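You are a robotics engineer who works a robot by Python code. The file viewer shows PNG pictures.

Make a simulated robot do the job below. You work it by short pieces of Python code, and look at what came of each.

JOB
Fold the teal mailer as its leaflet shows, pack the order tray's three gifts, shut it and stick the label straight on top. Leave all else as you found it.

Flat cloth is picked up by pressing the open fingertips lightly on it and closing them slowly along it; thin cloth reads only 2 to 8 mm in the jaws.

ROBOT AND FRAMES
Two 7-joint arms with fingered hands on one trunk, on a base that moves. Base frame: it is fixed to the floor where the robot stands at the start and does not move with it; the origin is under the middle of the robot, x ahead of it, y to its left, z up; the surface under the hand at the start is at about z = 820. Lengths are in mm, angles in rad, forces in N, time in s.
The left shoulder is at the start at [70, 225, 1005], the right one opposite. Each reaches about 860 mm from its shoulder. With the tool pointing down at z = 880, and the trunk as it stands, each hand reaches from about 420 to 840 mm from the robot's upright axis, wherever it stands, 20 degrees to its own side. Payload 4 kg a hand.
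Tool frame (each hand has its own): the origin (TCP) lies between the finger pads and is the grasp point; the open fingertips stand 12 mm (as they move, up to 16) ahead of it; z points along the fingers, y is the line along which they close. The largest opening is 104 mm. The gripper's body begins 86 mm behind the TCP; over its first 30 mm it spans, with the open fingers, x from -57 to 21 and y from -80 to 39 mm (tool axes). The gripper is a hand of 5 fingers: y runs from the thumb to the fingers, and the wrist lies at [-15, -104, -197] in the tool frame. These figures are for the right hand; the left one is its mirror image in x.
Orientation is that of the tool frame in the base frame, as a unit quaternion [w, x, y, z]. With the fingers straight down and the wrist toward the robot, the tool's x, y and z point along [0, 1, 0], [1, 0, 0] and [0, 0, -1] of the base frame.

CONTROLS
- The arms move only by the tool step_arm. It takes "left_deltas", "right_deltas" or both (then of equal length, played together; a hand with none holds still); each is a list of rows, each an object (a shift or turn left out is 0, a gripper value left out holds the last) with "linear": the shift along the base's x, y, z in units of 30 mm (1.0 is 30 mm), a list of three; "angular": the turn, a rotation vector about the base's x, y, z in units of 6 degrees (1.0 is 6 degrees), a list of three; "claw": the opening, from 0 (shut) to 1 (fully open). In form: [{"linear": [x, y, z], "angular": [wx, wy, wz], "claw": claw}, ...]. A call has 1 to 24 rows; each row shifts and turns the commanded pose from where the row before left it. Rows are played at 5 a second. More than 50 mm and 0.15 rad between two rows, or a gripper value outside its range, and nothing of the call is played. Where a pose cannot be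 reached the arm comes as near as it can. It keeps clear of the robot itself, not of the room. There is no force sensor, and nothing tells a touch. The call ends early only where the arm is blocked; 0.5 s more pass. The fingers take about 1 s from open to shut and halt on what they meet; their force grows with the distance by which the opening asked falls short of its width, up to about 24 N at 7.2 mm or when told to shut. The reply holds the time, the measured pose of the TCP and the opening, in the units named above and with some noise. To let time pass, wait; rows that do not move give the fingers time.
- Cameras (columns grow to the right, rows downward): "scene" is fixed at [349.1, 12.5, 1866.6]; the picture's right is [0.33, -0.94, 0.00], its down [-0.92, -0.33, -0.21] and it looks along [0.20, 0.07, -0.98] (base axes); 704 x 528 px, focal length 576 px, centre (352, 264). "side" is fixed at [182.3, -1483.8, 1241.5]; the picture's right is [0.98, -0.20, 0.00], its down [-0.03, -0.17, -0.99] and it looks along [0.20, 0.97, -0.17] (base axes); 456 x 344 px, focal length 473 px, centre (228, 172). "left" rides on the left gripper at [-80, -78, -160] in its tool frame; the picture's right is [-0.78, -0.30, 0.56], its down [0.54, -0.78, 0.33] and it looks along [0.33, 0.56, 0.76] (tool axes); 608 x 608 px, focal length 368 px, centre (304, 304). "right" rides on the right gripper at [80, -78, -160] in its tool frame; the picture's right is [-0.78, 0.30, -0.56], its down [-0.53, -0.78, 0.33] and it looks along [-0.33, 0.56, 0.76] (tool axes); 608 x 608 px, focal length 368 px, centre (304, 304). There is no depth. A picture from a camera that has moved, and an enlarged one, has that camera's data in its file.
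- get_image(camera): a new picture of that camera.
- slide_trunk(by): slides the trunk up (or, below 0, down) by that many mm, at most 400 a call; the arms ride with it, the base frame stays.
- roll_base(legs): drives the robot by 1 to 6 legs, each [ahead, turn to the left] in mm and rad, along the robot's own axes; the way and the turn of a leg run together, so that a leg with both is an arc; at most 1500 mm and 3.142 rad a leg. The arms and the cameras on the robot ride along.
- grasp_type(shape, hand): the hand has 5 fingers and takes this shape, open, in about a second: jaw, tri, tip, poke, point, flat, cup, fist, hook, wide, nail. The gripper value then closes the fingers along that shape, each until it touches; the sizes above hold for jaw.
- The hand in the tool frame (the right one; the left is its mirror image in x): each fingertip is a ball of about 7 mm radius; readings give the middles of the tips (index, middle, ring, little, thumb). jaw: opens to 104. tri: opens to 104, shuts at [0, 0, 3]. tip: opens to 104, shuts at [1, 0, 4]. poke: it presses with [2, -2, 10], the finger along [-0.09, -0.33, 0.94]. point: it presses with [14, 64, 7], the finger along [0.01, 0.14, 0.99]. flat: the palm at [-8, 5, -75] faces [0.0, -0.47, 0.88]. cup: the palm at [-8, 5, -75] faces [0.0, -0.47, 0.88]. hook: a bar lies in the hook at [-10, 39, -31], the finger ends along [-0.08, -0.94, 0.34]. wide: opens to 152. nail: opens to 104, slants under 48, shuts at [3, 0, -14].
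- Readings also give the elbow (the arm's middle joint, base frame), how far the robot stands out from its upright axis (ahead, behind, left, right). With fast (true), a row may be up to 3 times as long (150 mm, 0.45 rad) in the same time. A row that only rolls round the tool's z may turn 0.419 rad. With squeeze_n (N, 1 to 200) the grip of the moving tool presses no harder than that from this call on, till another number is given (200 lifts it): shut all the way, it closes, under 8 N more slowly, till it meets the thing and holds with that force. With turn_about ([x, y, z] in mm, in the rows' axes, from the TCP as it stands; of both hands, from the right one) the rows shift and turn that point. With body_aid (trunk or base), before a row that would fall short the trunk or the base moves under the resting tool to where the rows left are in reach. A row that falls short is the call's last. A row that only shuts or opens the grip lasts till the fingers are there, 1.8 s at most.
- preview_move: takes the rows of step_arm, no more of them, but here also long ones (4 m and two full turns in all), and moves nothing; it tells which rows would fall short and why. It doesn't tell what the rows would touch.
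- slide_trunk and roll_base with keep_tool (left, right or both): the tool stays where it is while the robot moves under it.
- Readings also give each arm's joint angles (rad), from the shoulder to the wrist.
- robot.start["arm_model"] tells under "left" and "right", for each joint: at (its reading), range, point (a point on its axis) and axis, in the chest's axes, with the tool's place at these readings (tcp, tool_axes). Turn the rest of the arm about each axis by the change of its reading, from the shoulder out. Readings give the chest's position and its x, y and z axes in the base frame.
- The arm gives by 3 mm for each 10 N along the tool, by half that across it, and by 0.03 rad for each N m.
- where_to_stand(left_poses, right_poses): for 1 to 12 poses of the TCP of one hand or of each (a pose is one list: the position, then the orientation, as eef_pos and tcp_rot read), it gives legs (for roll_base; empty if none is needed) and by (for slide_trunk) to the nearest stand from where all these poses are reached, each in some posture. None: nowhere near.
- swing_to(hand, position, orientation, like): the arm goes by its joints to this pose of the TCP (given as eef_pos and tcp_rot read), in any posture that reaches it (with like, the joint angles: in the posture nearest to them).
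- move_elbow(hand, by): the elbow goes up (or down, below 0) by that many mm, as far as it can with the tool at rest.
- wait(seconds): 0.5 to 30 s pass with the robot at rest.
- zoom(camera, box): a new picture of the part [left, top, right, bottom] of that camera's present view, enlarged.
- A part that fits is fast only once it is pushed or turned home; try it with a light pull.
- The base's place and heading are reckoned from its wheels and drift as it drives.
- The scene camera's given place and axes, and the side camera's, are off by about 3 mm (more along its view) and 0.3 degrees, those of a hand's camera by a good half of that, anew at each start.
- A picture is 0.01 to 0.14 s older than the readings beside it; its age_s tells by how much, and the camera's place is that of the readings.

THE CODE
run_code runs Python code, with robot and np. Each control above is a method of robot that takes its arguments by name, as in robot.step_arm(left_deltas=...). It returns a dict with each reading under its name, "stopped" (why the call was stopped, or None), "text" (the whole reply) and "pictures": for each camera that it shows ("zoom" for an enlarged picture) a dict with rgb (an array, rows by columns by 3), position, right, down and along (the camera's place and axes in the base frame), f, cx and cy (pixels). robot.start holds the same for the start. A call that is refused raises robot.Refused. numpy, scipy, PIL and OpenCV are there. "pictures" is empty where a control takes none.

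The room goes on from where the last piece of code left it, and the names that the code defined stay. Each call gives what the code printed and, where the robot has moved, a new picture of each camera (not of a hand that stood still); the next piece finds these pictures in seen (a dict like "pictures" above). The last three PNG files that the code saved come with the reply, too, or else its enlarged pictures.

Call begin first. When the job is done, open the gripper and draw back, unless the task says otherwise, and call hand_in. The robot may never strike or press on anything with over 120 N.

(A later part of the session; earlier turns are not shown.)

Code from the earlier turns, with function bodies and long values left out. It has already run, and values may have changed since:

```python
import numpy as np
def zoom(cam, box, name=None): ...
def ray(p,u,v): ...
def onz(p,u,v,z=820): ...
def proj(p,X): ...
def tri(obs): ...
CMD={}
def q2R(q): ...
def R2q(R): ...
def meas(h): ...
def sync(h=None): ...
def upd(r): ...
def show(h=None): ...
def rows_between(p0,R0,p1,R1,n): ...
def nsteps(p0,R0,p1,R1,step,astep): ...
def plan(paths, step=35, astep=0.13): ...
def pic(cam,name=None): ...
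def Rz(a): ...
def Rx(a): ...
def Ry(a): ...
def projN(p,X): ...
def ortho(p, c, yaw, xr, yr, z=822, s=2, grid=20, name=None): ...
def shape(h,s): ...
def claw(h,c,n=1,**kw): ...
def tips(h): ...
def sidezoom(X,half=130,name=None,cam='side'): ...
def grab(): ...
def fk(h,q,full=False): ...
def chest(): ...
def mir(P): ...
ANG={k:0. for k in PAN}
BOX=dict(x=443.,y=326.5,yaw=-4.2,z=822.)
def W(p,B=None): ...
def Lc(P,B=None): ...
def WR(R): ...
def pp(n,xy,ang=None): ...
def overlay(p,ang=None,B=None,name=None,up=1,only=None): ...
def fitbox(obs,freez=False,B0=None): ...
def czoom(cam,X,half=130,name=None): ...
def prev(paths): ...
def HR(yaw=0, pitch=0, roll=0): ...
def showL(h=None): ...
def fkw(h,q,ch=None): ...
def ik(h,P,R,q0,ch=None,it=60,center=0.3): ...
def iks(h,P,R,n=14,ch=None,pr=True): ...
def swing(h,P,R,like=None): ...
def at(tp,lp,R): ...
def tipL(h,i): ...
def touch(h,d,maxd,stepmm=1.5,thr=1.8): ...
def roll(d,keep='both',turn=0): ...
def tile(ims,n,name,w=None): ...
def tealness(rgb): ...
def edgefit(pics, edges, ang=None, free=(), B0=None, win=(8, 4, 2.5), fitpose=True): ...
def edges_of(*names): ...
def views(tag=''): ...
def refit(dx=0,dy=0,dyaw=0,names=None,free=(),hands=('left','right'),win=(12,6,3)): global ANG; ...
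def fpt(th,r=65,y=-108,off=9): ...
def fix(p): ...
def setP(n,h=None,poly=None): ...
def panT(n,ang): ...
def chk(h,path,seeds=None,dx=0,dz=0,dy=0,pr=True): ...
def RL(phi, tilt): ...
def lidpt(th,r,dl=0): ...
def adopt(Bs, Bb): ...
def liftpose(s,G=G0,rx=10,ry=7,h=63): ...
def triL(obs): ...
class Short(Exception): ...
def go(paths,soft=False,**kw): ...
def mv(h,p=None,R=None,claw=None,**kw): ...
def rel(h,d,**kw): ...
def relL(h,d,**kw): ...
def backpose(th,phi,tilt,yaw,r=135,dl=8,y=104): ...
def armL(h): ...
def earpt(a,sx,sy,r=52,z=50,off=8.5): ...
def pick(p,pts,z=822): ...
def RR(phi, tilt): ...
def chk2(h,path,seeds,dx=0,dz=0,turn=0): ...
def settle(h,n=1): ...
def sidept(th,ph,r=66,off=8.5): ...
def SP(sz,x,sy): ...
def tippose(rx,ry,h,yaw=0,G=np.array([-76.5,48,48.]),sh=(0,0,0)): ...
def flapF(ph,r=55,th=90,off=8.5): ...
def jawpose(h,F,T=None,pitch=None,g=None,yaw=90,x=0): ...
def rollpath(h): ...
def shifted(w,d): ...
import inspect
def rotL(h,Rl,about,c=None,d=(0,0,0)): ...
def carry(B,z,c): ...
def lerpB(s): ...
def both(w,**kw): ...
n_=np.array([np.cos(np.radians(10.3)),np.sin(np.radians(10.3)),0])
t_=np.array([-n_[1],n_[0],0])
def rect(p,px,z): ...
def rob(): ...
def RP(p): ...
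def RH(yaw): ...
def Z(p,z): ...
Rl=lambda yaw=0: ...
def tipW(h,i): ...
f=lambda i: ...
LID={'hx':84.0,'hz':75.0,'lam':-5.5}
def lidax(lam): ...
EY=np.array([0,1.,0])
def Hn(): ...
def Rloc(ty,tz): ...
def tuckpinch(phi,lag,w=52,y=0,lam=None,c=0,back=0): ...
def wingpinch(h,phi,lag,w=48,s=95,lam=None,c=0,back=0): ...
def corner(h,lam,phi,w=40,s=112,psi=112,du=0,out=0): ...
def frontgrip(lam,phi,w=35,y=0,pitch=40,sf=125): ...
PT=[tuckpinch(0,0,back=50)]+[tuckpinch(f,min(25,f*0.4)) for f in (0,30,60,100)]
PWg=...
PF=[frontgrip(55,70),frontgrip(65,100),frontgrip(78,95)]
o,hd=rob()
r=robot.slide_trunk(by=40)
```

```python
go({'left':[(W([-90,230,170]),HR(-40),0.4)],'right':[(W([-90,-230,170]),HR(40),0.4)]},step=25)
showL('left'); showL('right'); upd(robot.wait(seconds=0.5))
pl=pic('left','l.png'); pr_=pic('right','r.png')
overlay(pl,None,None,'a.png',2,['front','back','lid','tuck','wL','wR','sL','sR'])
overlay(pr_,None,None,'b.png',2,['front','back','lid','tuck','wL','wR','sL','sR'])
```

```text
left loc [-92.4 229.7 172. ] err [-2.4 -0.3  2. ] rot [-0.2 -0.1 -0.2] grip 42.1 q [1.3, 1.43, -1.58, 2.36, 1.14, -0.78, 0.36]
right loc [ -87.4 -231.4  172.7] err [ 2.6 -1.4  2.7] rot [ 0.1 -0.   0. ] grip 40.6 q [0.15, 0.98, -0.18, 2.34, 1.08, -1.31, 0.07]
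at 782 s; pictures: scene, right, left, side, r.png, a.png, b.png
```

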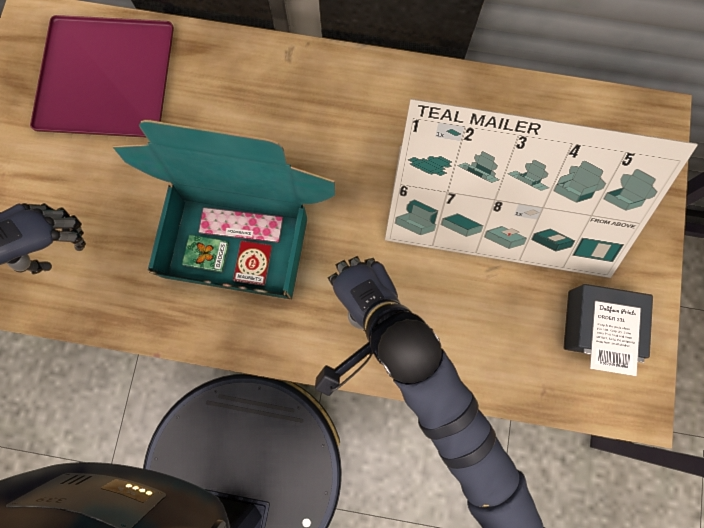

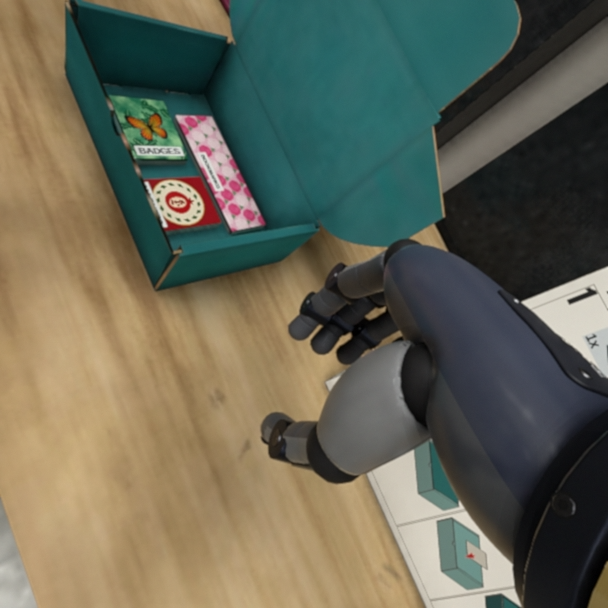

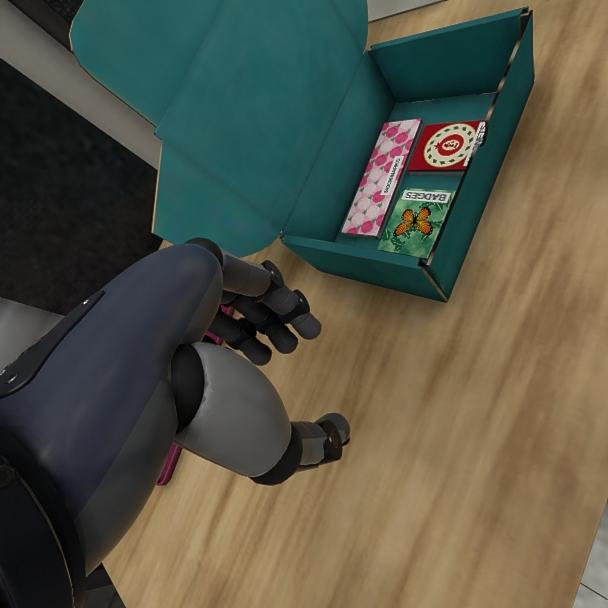

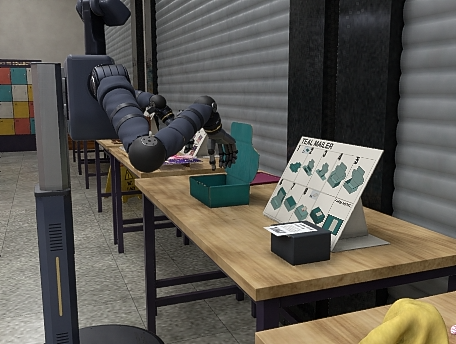

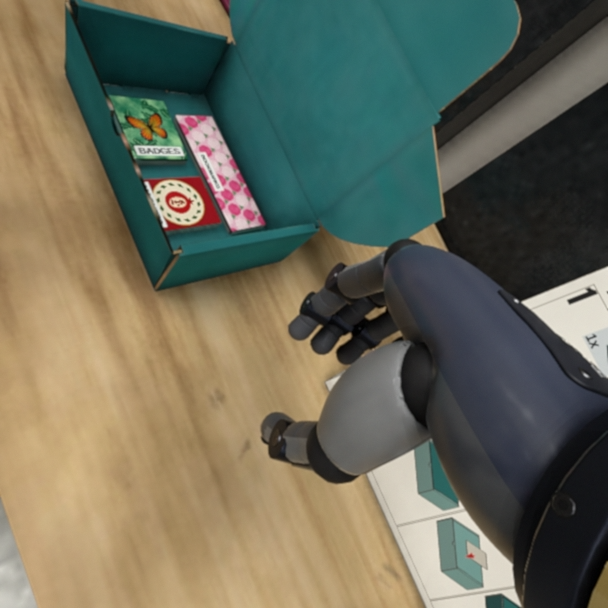

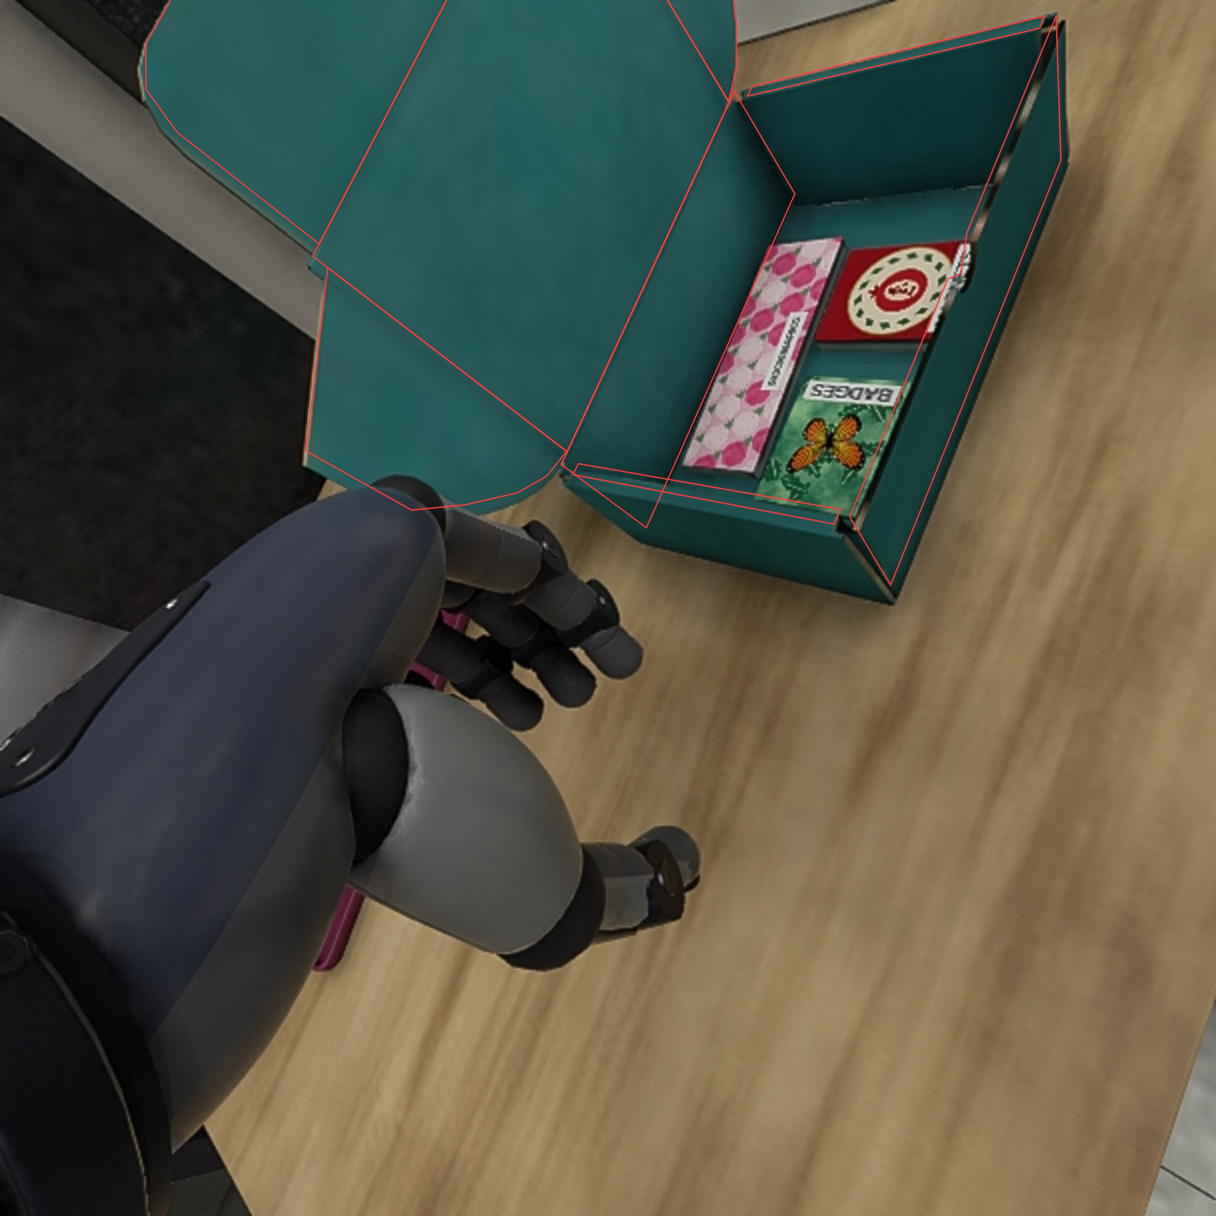

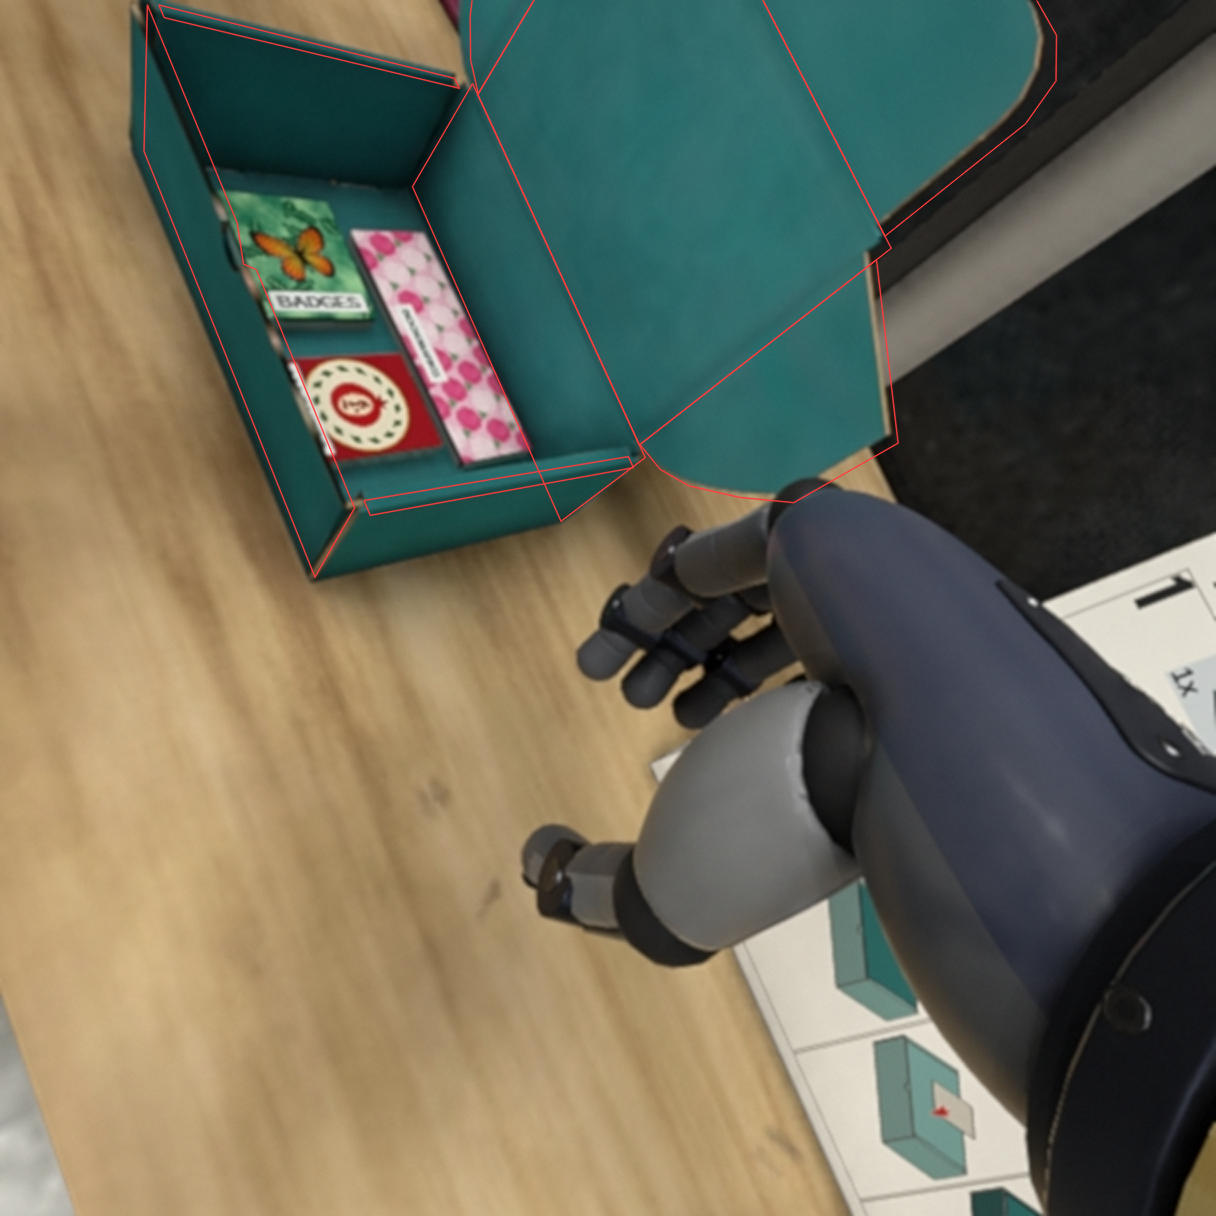

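```python
B0=dict(BOX); c=W([-2,3,0]); B0['x'],B0['y']=float(c[0]),float(c[1])
E=edges_of('front','back','lid','tuck','wL','wR','sL','sR','oL','oR')
Bb,A=edgefit([pl,pr_],E,B0=B0,win=(4,3,2),free=('lid',))
Zs=czoom('scene',W([60,0,60]),300); Bs,A2=edgefit([Zs],E,B0=Bb,win=(10,6,3),free=('lid',))
overlay(Zs,A2,Bs,'a.png',1,['front','back','lid','tuck','wL','wR','sL','sR'])
print(Lc(np.array([Bb['x'],Bb['y'],822])),Bb['yaw'])
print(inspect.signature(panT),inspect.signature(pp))
S=fix(pic('scene','s.png')) ; Sd=fix(pic('side','sd.png'))
for nm,a,b in (('bot-left',(386,240),(262,213)),('top-left',(411,100),(303,136))):
    X=tri([(S,*a),(Sd,*b)]); print(nm,Lc(X[0]),X[1])
```

```text
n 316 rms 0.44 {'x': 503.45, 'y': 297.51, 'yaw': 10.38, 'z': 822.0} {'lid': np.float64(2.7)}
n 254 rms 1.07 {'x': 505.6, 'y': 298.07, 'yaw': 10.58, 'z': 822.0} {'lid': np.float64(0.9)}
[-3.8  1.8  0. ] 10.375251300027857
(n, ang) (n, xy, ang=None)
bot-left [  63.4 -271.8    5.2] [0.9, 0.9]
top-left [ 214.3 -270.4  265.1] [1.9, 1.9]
at 782 s; pictures: a.png, s.png, sd.png
```

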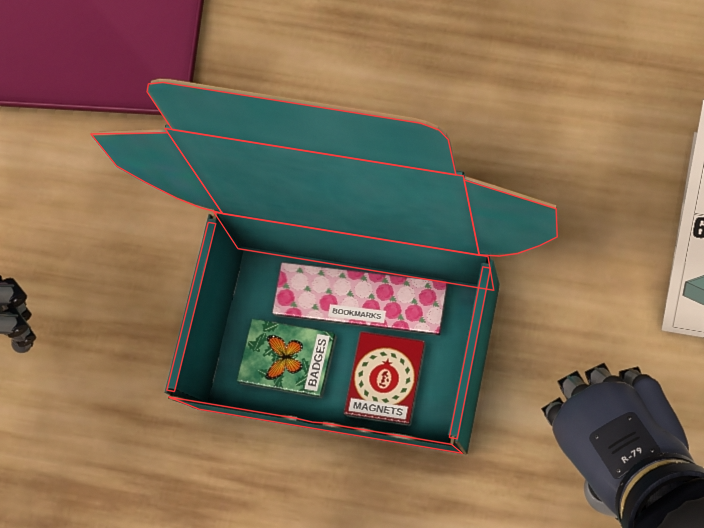

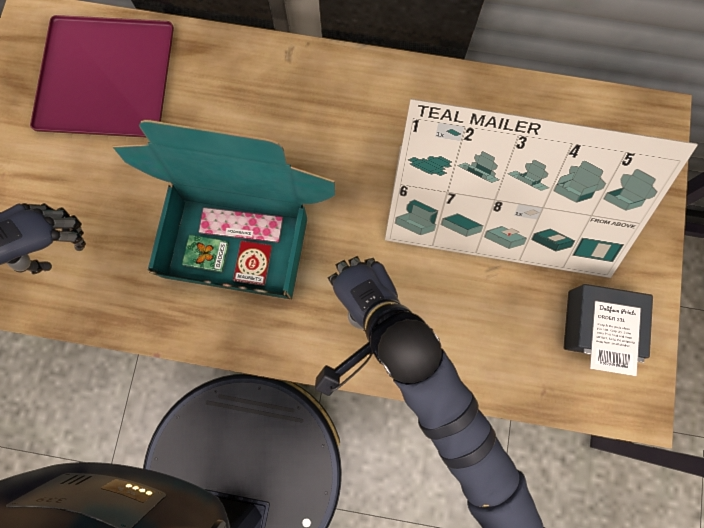

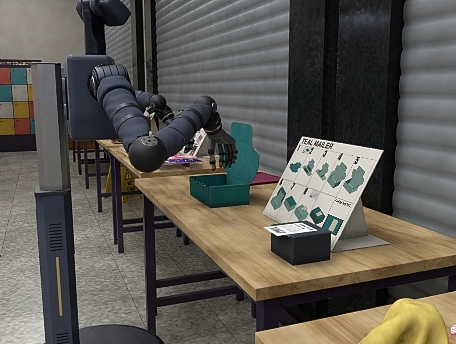

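```python
adopt(Bs,Bb); ANG['lid']=2.5
for n,xy in (('back',(154.5,0)),('lid',(303.5,0)),('tuck',(374.5,0)),('front',(-153.5,50)),('sL',(0,200))): print(n,np.round(pp(n,xy),1))
```

```text
back [82.5  0.  76.3]
lid [ 90.3   0.  225. ]
tuck [ 94.    0.  295.9]
front [-79.   50.   75.5]
sL [  0. 120.  74.]
at 782 s; pictures: none, as the robot has not moved
```

```python
LID.update(hx=84.0,hz=76.0,lam=-3.0)
r=robot.slide_trunk(by=60); upd(r); sync('left'); sync('right')
pa={'left':[(W([-20,120,230]),HR(-25),0.35),(W([0,30,340]),HR(-5),0.35),tuckpinch(0,0,c=0.35,back=58)]}
arc=[tuckpinch(f,min(25,f*0.4)) for f in (0,10,20,30,45,60,75,90,100)]
_=prev({'left':pa['left']+arc})
for w in pa['left']:
    go({'left':[w]},step=25); showL('left')
czoom('side',W([90,0,280]),150,'a.png')
```

```text
every row is in reach
left fingertips at the last pose, as now bent (base frame): [[552.0, 302.0, 1068.0], [549.0, 319.0, 1068.0], [543.0, 335.0, 1070.0], [529.0, 348.0, 1076.0], [533.0, 305.0, 1014.0]]
left loc [-18.9 121.2 229.1] err [ 1.1  1.2 -0.9] rot [-0.   0.4  0.1] grip 37.1 q [1.3, 0.92, -1.53, 2.22, 0.8, -1.14, 1.0]
left loc [ -1.8  31.4 338.8] err [-1.8  1.4 -1.2] rot [ 0.1  0.4 -0.1] grip 37.1 q [1.52, 0.5, -1.4, 2.09, 0.97, -1.66, 1.44]
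left loc [ 95.4   2.3 336.1] err [-2.3  2.3 -2. ] rot [-0.1  0.2  0. ] grip 37.1 q [1.54, 0.33, -1.42, 1.63, 0.99, -1.55, 1.27]
at 788 s; pictures: scene, right, left, side, a.png
```

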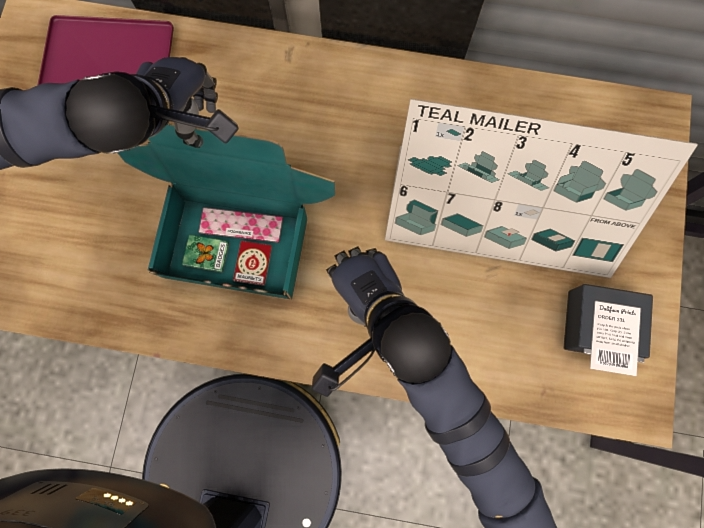

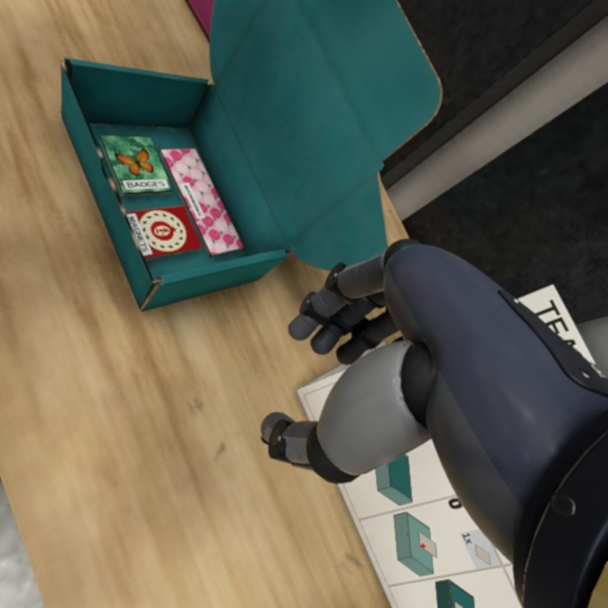

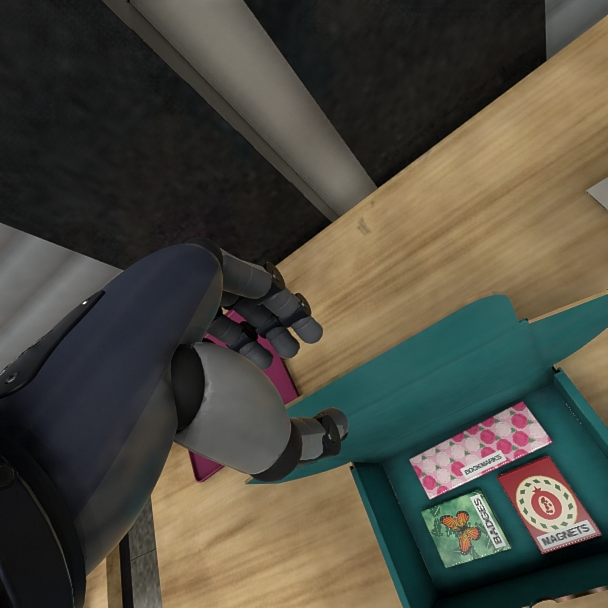

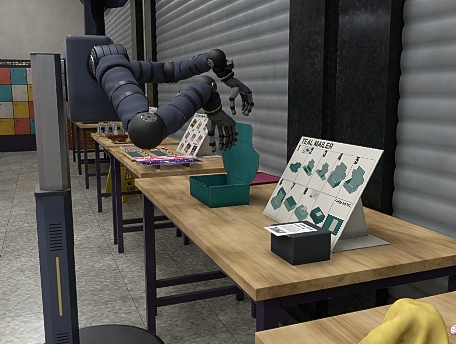

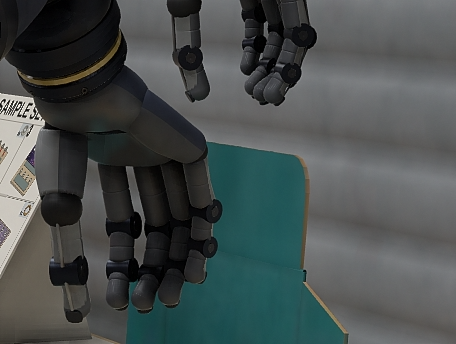

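```python
go({'right':[(W([-170,-260,200]),HR(45),0.4)]},step=20); showL('right')
p=pic('left','l.png'); overlay(p,None,None,'a.png',1,['lid','tuck','wR'])
go({'left':[tuckpinch(0,0,c=0.35)]},step=8); showL('left')
claw('left',0,squeeze_n=8); showL('left')
czoom('side',W([50,0,200]),220,'b.png')
```

```text
right loc [-169.4 -260.4  199.3] err [ 0.6 -0.4 -0.7] rot [-0.4  0.2 -0.2] grip 40.6 q [-0.52, 1.06, 0.28, 2.48, 1.15, -1.11, -0.15]
left loc [ 92.9   1.1 281.2] err [-1.8  1.1  1. ] rot [-0.1  0.2  0. ] grip 37.1 q [1.45, 0.34, -1.47, 1.65, 0.89, -1.49, 1.32]
left loc [ 92.9   1.4 280.7] err [-1.8  1.4  0.5] rot [-0.   0.3 -0.1] grip 1.9 q [1.45, 0.34, -1.47, 1.65, 0.89, -1.49, 1.32]
at 794 s; pictures: scene, right, left, side, l.png, a.png, b.png
```

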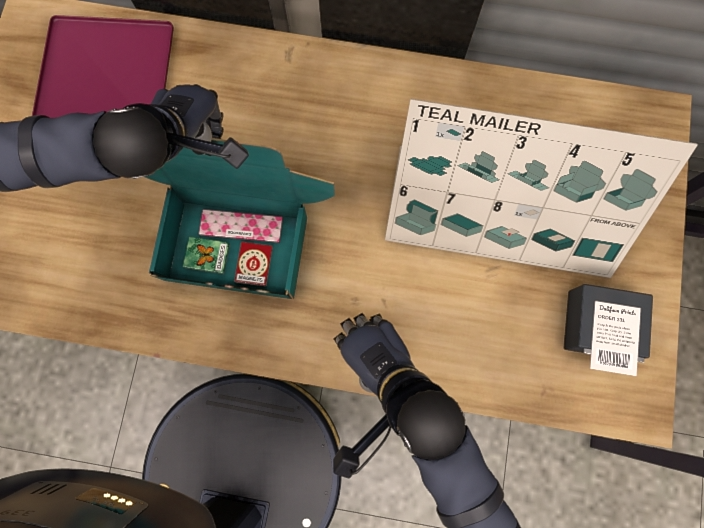

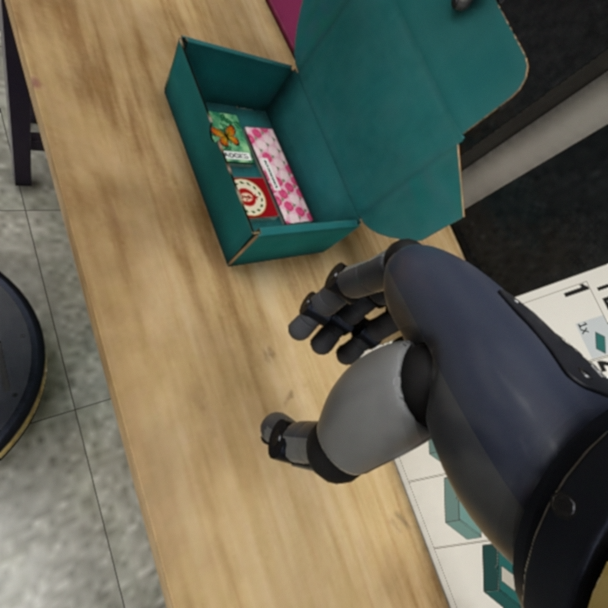

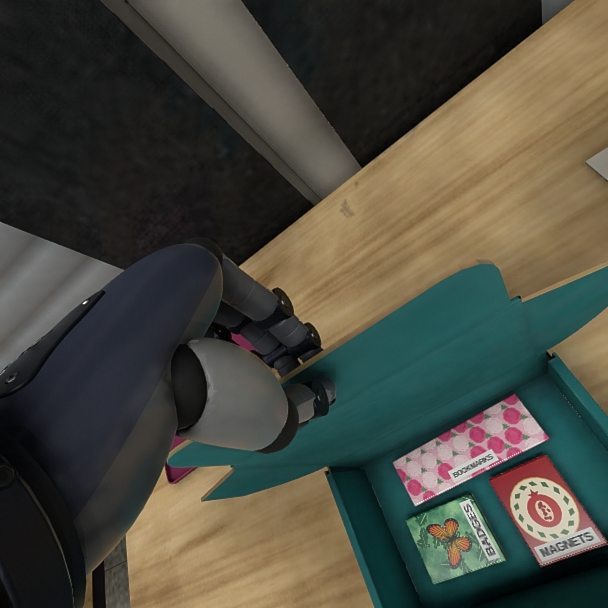

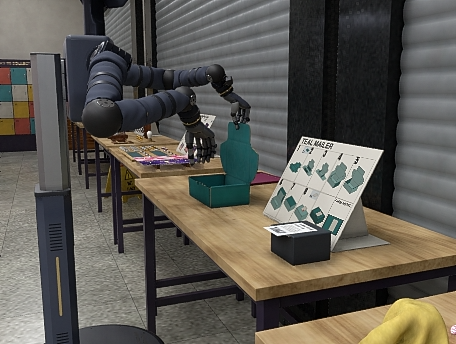

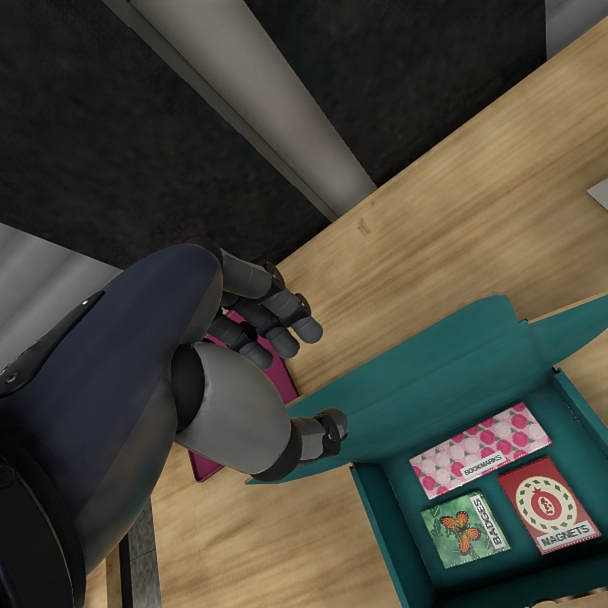

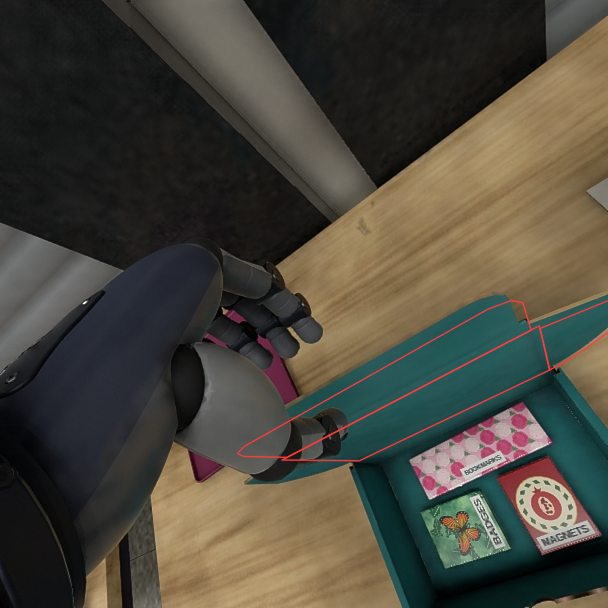

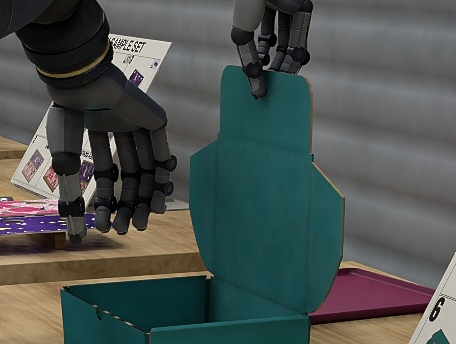

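```python
go({'left':[tuckpinch(f,min(25,f*0.4)) for f in (8,16,24,32,40,48)]},step=8,astep=4); showL('left')
czoom('side',W([50,0,150]),240,'b.png')
```

```text
left loc [ 50.1   1.1 272.2] err [-3.4  1.1  7.5] rot [ 0.1 -0.2 -0.4] grip 0.6 q [1.37, 0.39, -1.7, 2.05, 0.22, -1.64, 1.71]
at 795 s; pictures: scene, left, side, b.png
```

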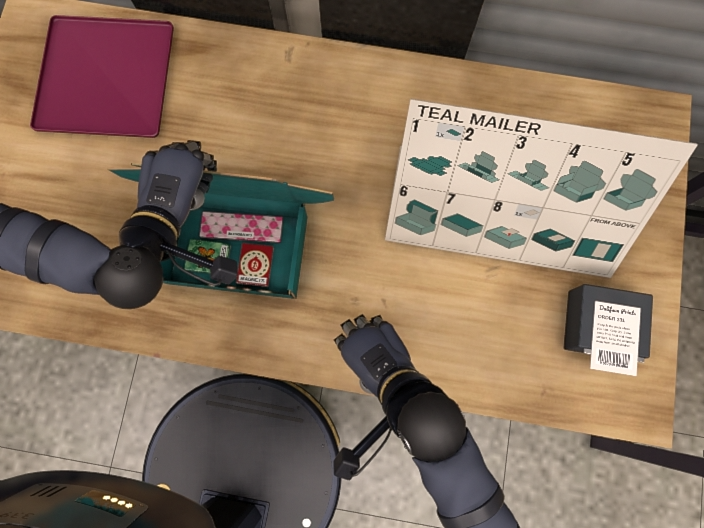

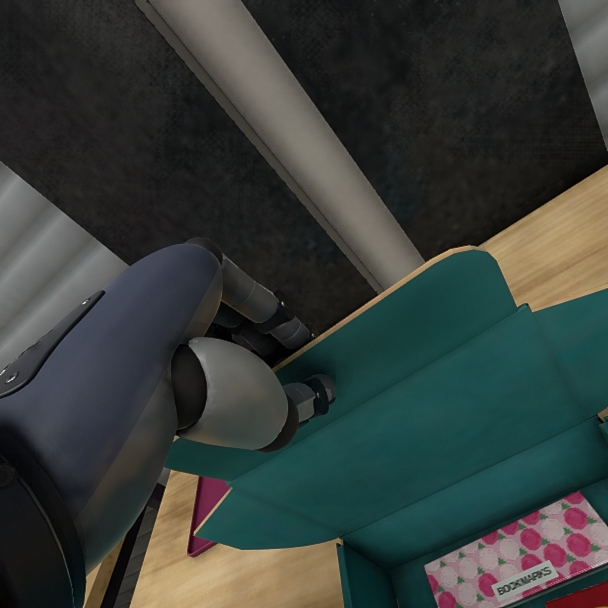

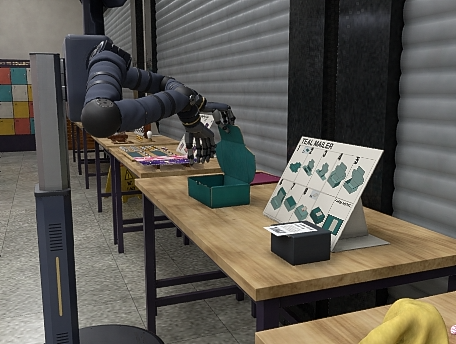

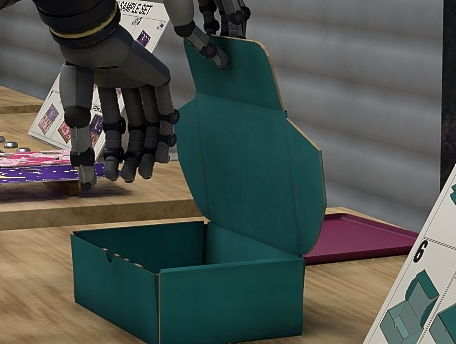

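```python
for lag in (12,5,-2):
    go({'left':[tuckpinch(48,lag)]},step=8,astep=3); showL('left')
czoom('side',W([50,0,150]),240,'b.png')
print(np.round(tips('left'),1))
```

```text
left loc [ 49.2   0.5 270.5] err [-4.   0.5  6. ] rot [-0.2 -0.3 -0.3] grip 0.5 q [1.36, 0.37, -1.78, 2.07, 0.06, -1.69, 1.78]
left loc [ 49.4  -0.  271.4] err [-3.4 -0.   7.2] rot [ 0.2 -0.2 -0.4] grip 0.5 q [1.34, 0.35, -1.85, 2.06, -0.1, -1.74, 1.82]
left loc [ 49.6   0.1 268.7] err [-2.9  0.1  4.7] rot [-0.   0.2 -0.4] grip 0.0 q [1.32, 0.33, -1.93, 2.04, -0.25, -1.78, 1.87]
[[ -5.8   6.2   4.2]
 [ 11.2   5.8   4.5]
 [ 28.2   4.9  -0.1]
 [ 43.2   5.9 -10.9]
 [ -0.2  -7.9   3.3]]
at 797 s; pictures: scene, left, side, b.png
```

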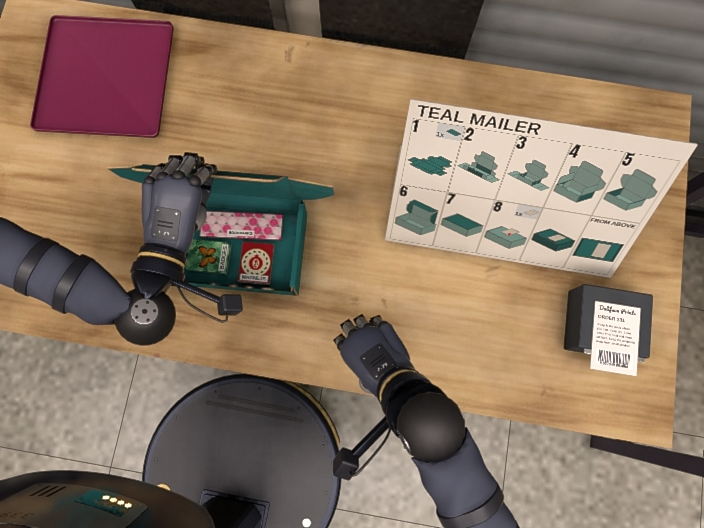

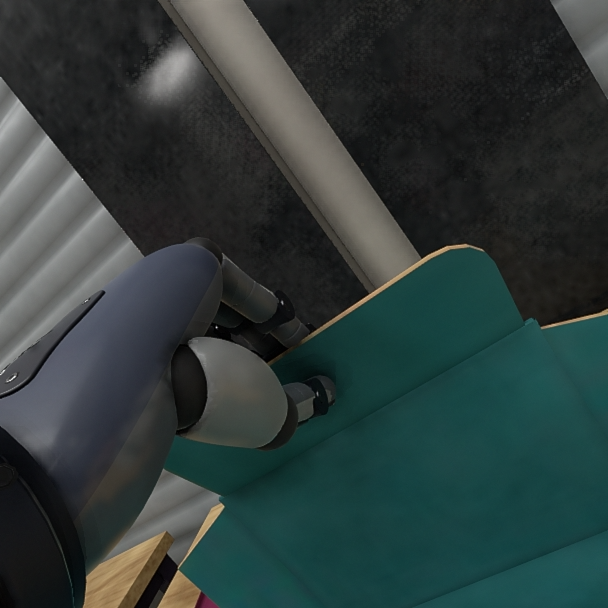

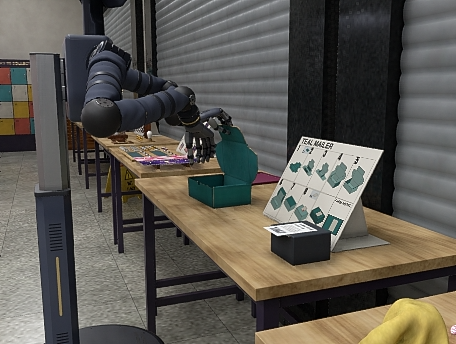

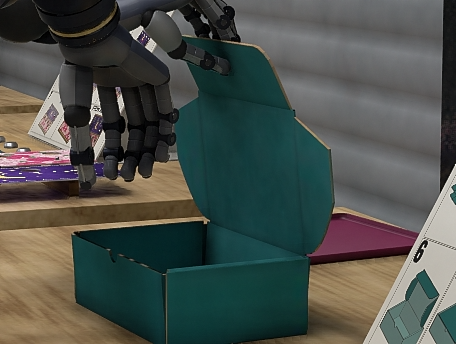

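```python
def fit2(A0,dx=0,dy=0,dyaw=0,free=('lid','tuck'),names=('front','back','lid','tuck','wL','wR','oL','oR','sR'),cams=('right',),win=(10,5,3),side=True):
    B0=dict(BOX); c=W([dx,dy,0]); B0['x'],B0['y']=float(c[0]),float(c[1]); B0['yaw']+=dyaw
    A=dict(ANG); A.update(A0)
    ps=[czoom('scene',W([20,0,100]),300)]+([czoom('side',W([20,0,130]),260)] if side else [])+[pic(h) for h in cams]
    B,A=edgefit(ps,edges_of(*names),ang=A,B0=B0,win=win,free=free)
    ims=[overlay(p,A,B,None,1,list(names)) for p in ps]
    return B,A,ps,ims
B,A,ps,ims=fit2({'lid':10,'tuck':35},3,-2,3)
print(type(ims[0]))
for i,p in enumerate(ps): overlay(p,A,B,'abc'[i]+'.png',1,['front','back','lid','tuck','wL','wR','oR'])
```

```text
n 572 rms 1.04 {'x': 504.15, 'y': 290.96, 'yaw': 15.12, 'z': 822.0} {'lid': np.float64(12.4), 'tuck': np.float64(24.9)}
<class 'numpy.ndarray'>
at 797 s; pictures: a.png, b.png, c.png
```

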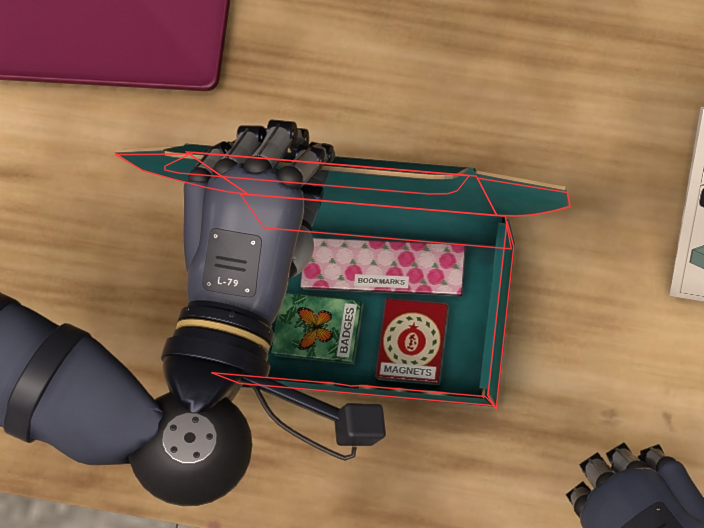

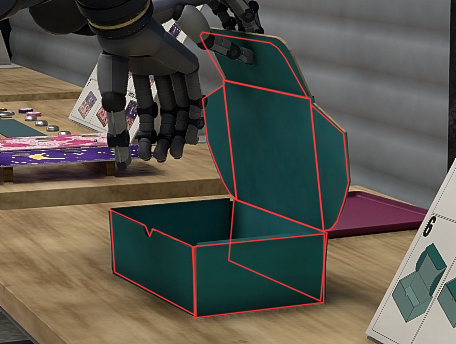

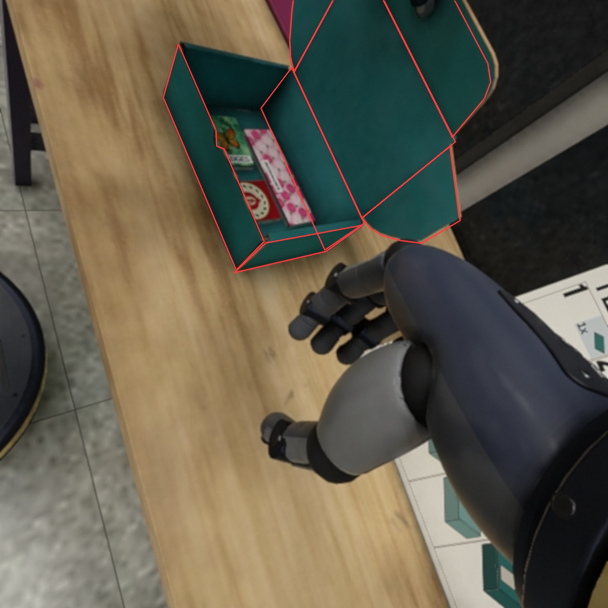

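```python
BOX.update(B); showL('left')
Pc=Lc(meas('left')[0]); yy=float(Pc[1])
claw('left',0,squeeze_n=16)
go({'left':[tuckpinch(f,lag,w=44,y=yy,lam=l) for f,lag,l in ((38,-4,5),(48,0,3),(60,5,2),(72,8,1))]},step=6,astep=3); showL('left')
B,A,ps,ims=fit2({'lid':7,'tuck':65},0,0,0)
for i,p in enumerate(ps): overlay(p,A,B,'abc'[i]+'.png',1,['front','back','lid','tuck','wL','wR','oR'])
```

```text
left loc [ 50.4   2.5 268.7] err [-2.9  0.3  4.7] rot [-0.   0.2 -0.4] grip 0.0 q [1.32, 0.33, -1.93, 2.04, -0.25, -1.78, 1.87]
left loc [ 34.    2.8 243.9] err [-2.2  0.3  4.6] rot [ 0.2  0.1 -0.2] grip 0.0 q [1.14, 0.22, -2.04, 1.85, -0.68, -1.99, 1.88]
n 578 rms 1.01 {'x': 513.92, 'y': 291.83, 'yaw': 18.79, 'z': 822.0} {'lid': np.float64(11.6), 'tuck': np.float64(62.4)}
at 800 s; pictures: scene, left, side, a.png, b.png, c.png
```

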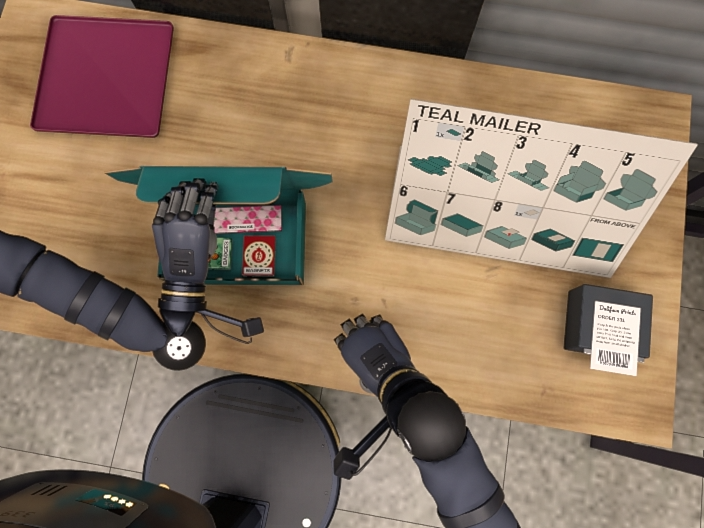

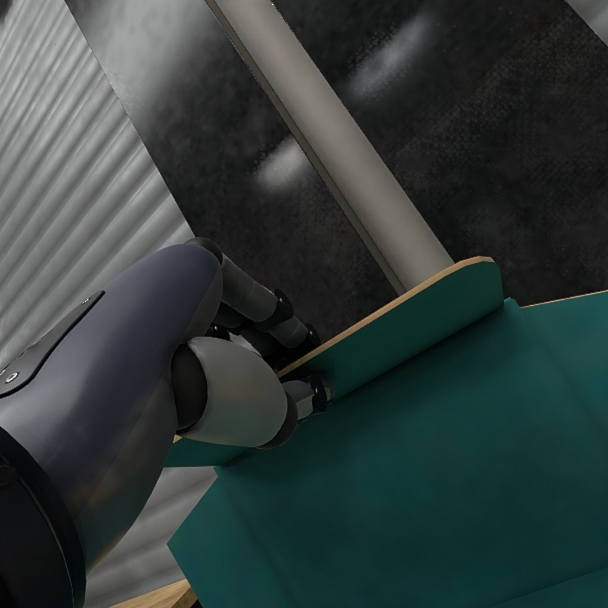

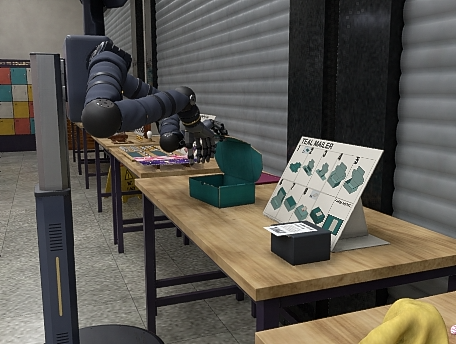

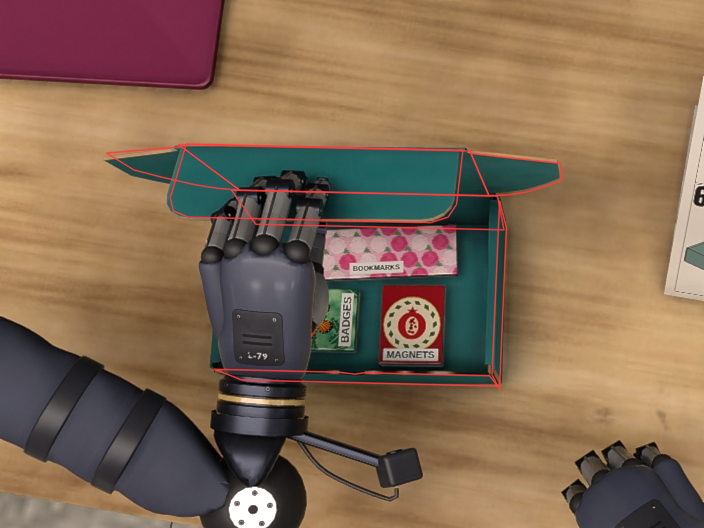

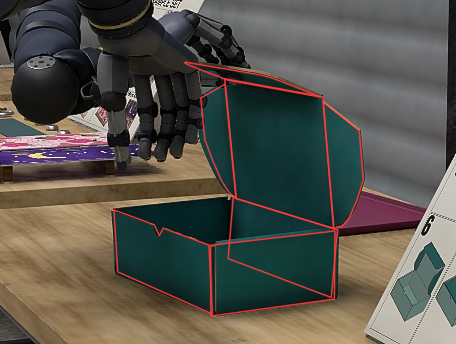

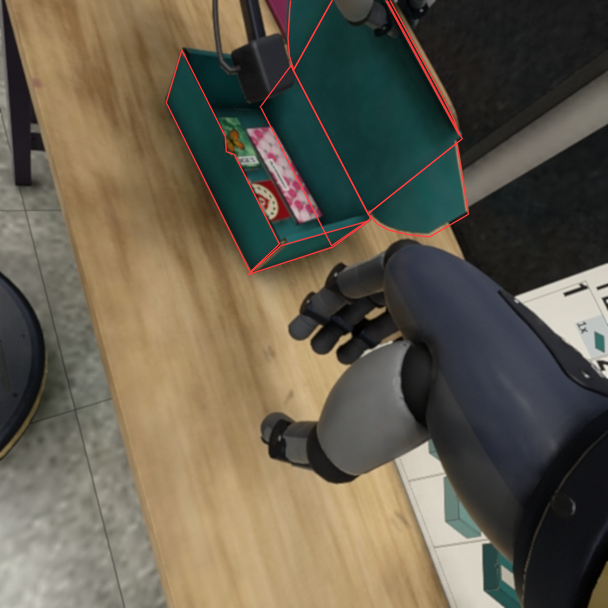

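```python
r=robot.move_elbow(hand='left',by=-130); upd(r); showL('left'); print(r['left_elbow'])
BOX.update(B); ANG.update(lid=A['lid'],tuck=A['tuck'])
lam=A['lid']-5.5; es,eu=lidax(lam); C=Hn()+149*es
Pc=Lc(meas('left')[0]); Rl_=Rz(BOX['yaw']).T@meas('left')[1]; tip=Pc+3.5*Rl_[:,2]; d=tip-C
print('tip',tip,'w',np.hypot(d[0],d[2]),'phi',np.degrees(np.arctan2(-d[0],d[2]))-lam)
def arcL(h,C,dphi,dpitch,d=(0,0,0),dyaw=0):
    # swing the pinch point about the line through C (along y) and pitch the hand, from the commanded pose
    p,R=CMD[h][:2]; Rb=Rz(BOX['yaw']); Pl=Lc(p); Rl_=Rb.T@R; tp=Pl+3.5*Rl_[:,2]
    tp2=C+Ry(-dphi)@(tp-C)+np.array(d,float); R2=Rz(dyaw)@Ry(-dpitch)@Rl_
    return (W(tp2-3.5*R2[:,2]),Rb@R2,0)
pa={'left':[arcL('left',C,f,f*0.85,dyaw=-f*0.1) for f in (10,20,30,38)]}
_=prev(pa)
```

```text
left loc [ 34.3   3.1 243.8] err [-1.8  0.6  4.5] rot [ 0.1  0.1 -0.1] grip 0.0 q [0.51, 0.3, -1.36, 1.85, -1.21, -1.46, 1.5]
[200.5, 548.4, 1047.6]
tip [ 28.1   3.  242.3] w 43.98212740897088 phi 59.50551628557836
every row is in reach
left fingertips at the last pose, as now bent (base frame): [[541.0, 298.0, 1039.0], [538.0, 315.0, 1039.0], [531.0, 331.0, 1038.0], [516.0, 344.0, 1036.0], [540.0, 305.0, 1026.0]]
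at 801 s; pictures: scene, side
```

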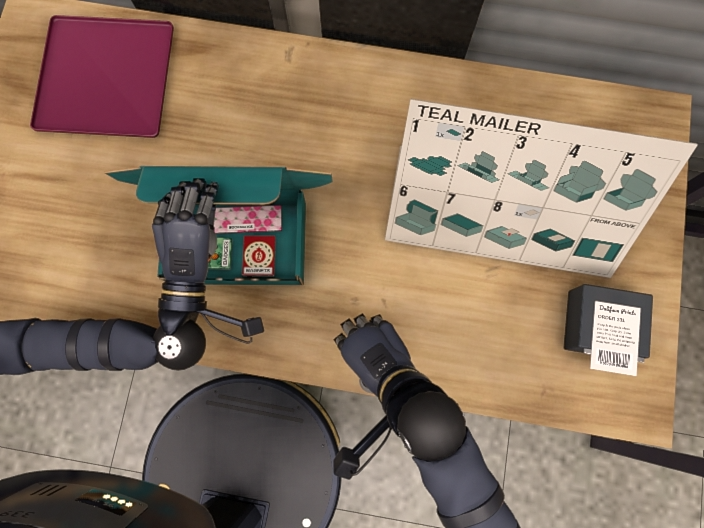

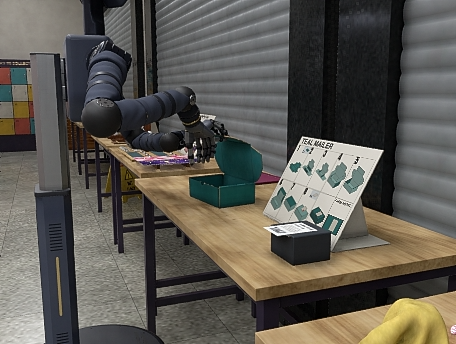

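```python
pa={'left':[arcL('left',C,f,f*0.62,dyaw=-f*0.1) for f in (10,20,30,38)]}
go(pa,step=6,astep=3); showL('left')
B,A,ps,ims=fit2({'lid':11,'tuck':98},0,0,0)
for i,p in enumerate(ps): overlay(p,A,B,'abc'[i]+'.png',1,['front','back','lid','tuck','wL','wR','oR'])
```

```text
left loc [ 23.6   3.  216.6] err [-2.5  0.3  5.1] rot [ 0.1 -0.1  0.1] grip 0.0 q [0.52, 0.28, -1.5, 1.46, -1.66, -1.55, 1.92]
n 566 rms 1.01 {'x': 514.4, 'y': 291.91, 'yaw': 19.66, 'z': 822.0} {'lid': np.float64(10.9), 'tuck': np.float64(94.2)}
at 803 s; pictures: scene, left, side, a.png, b.png, c.png
```

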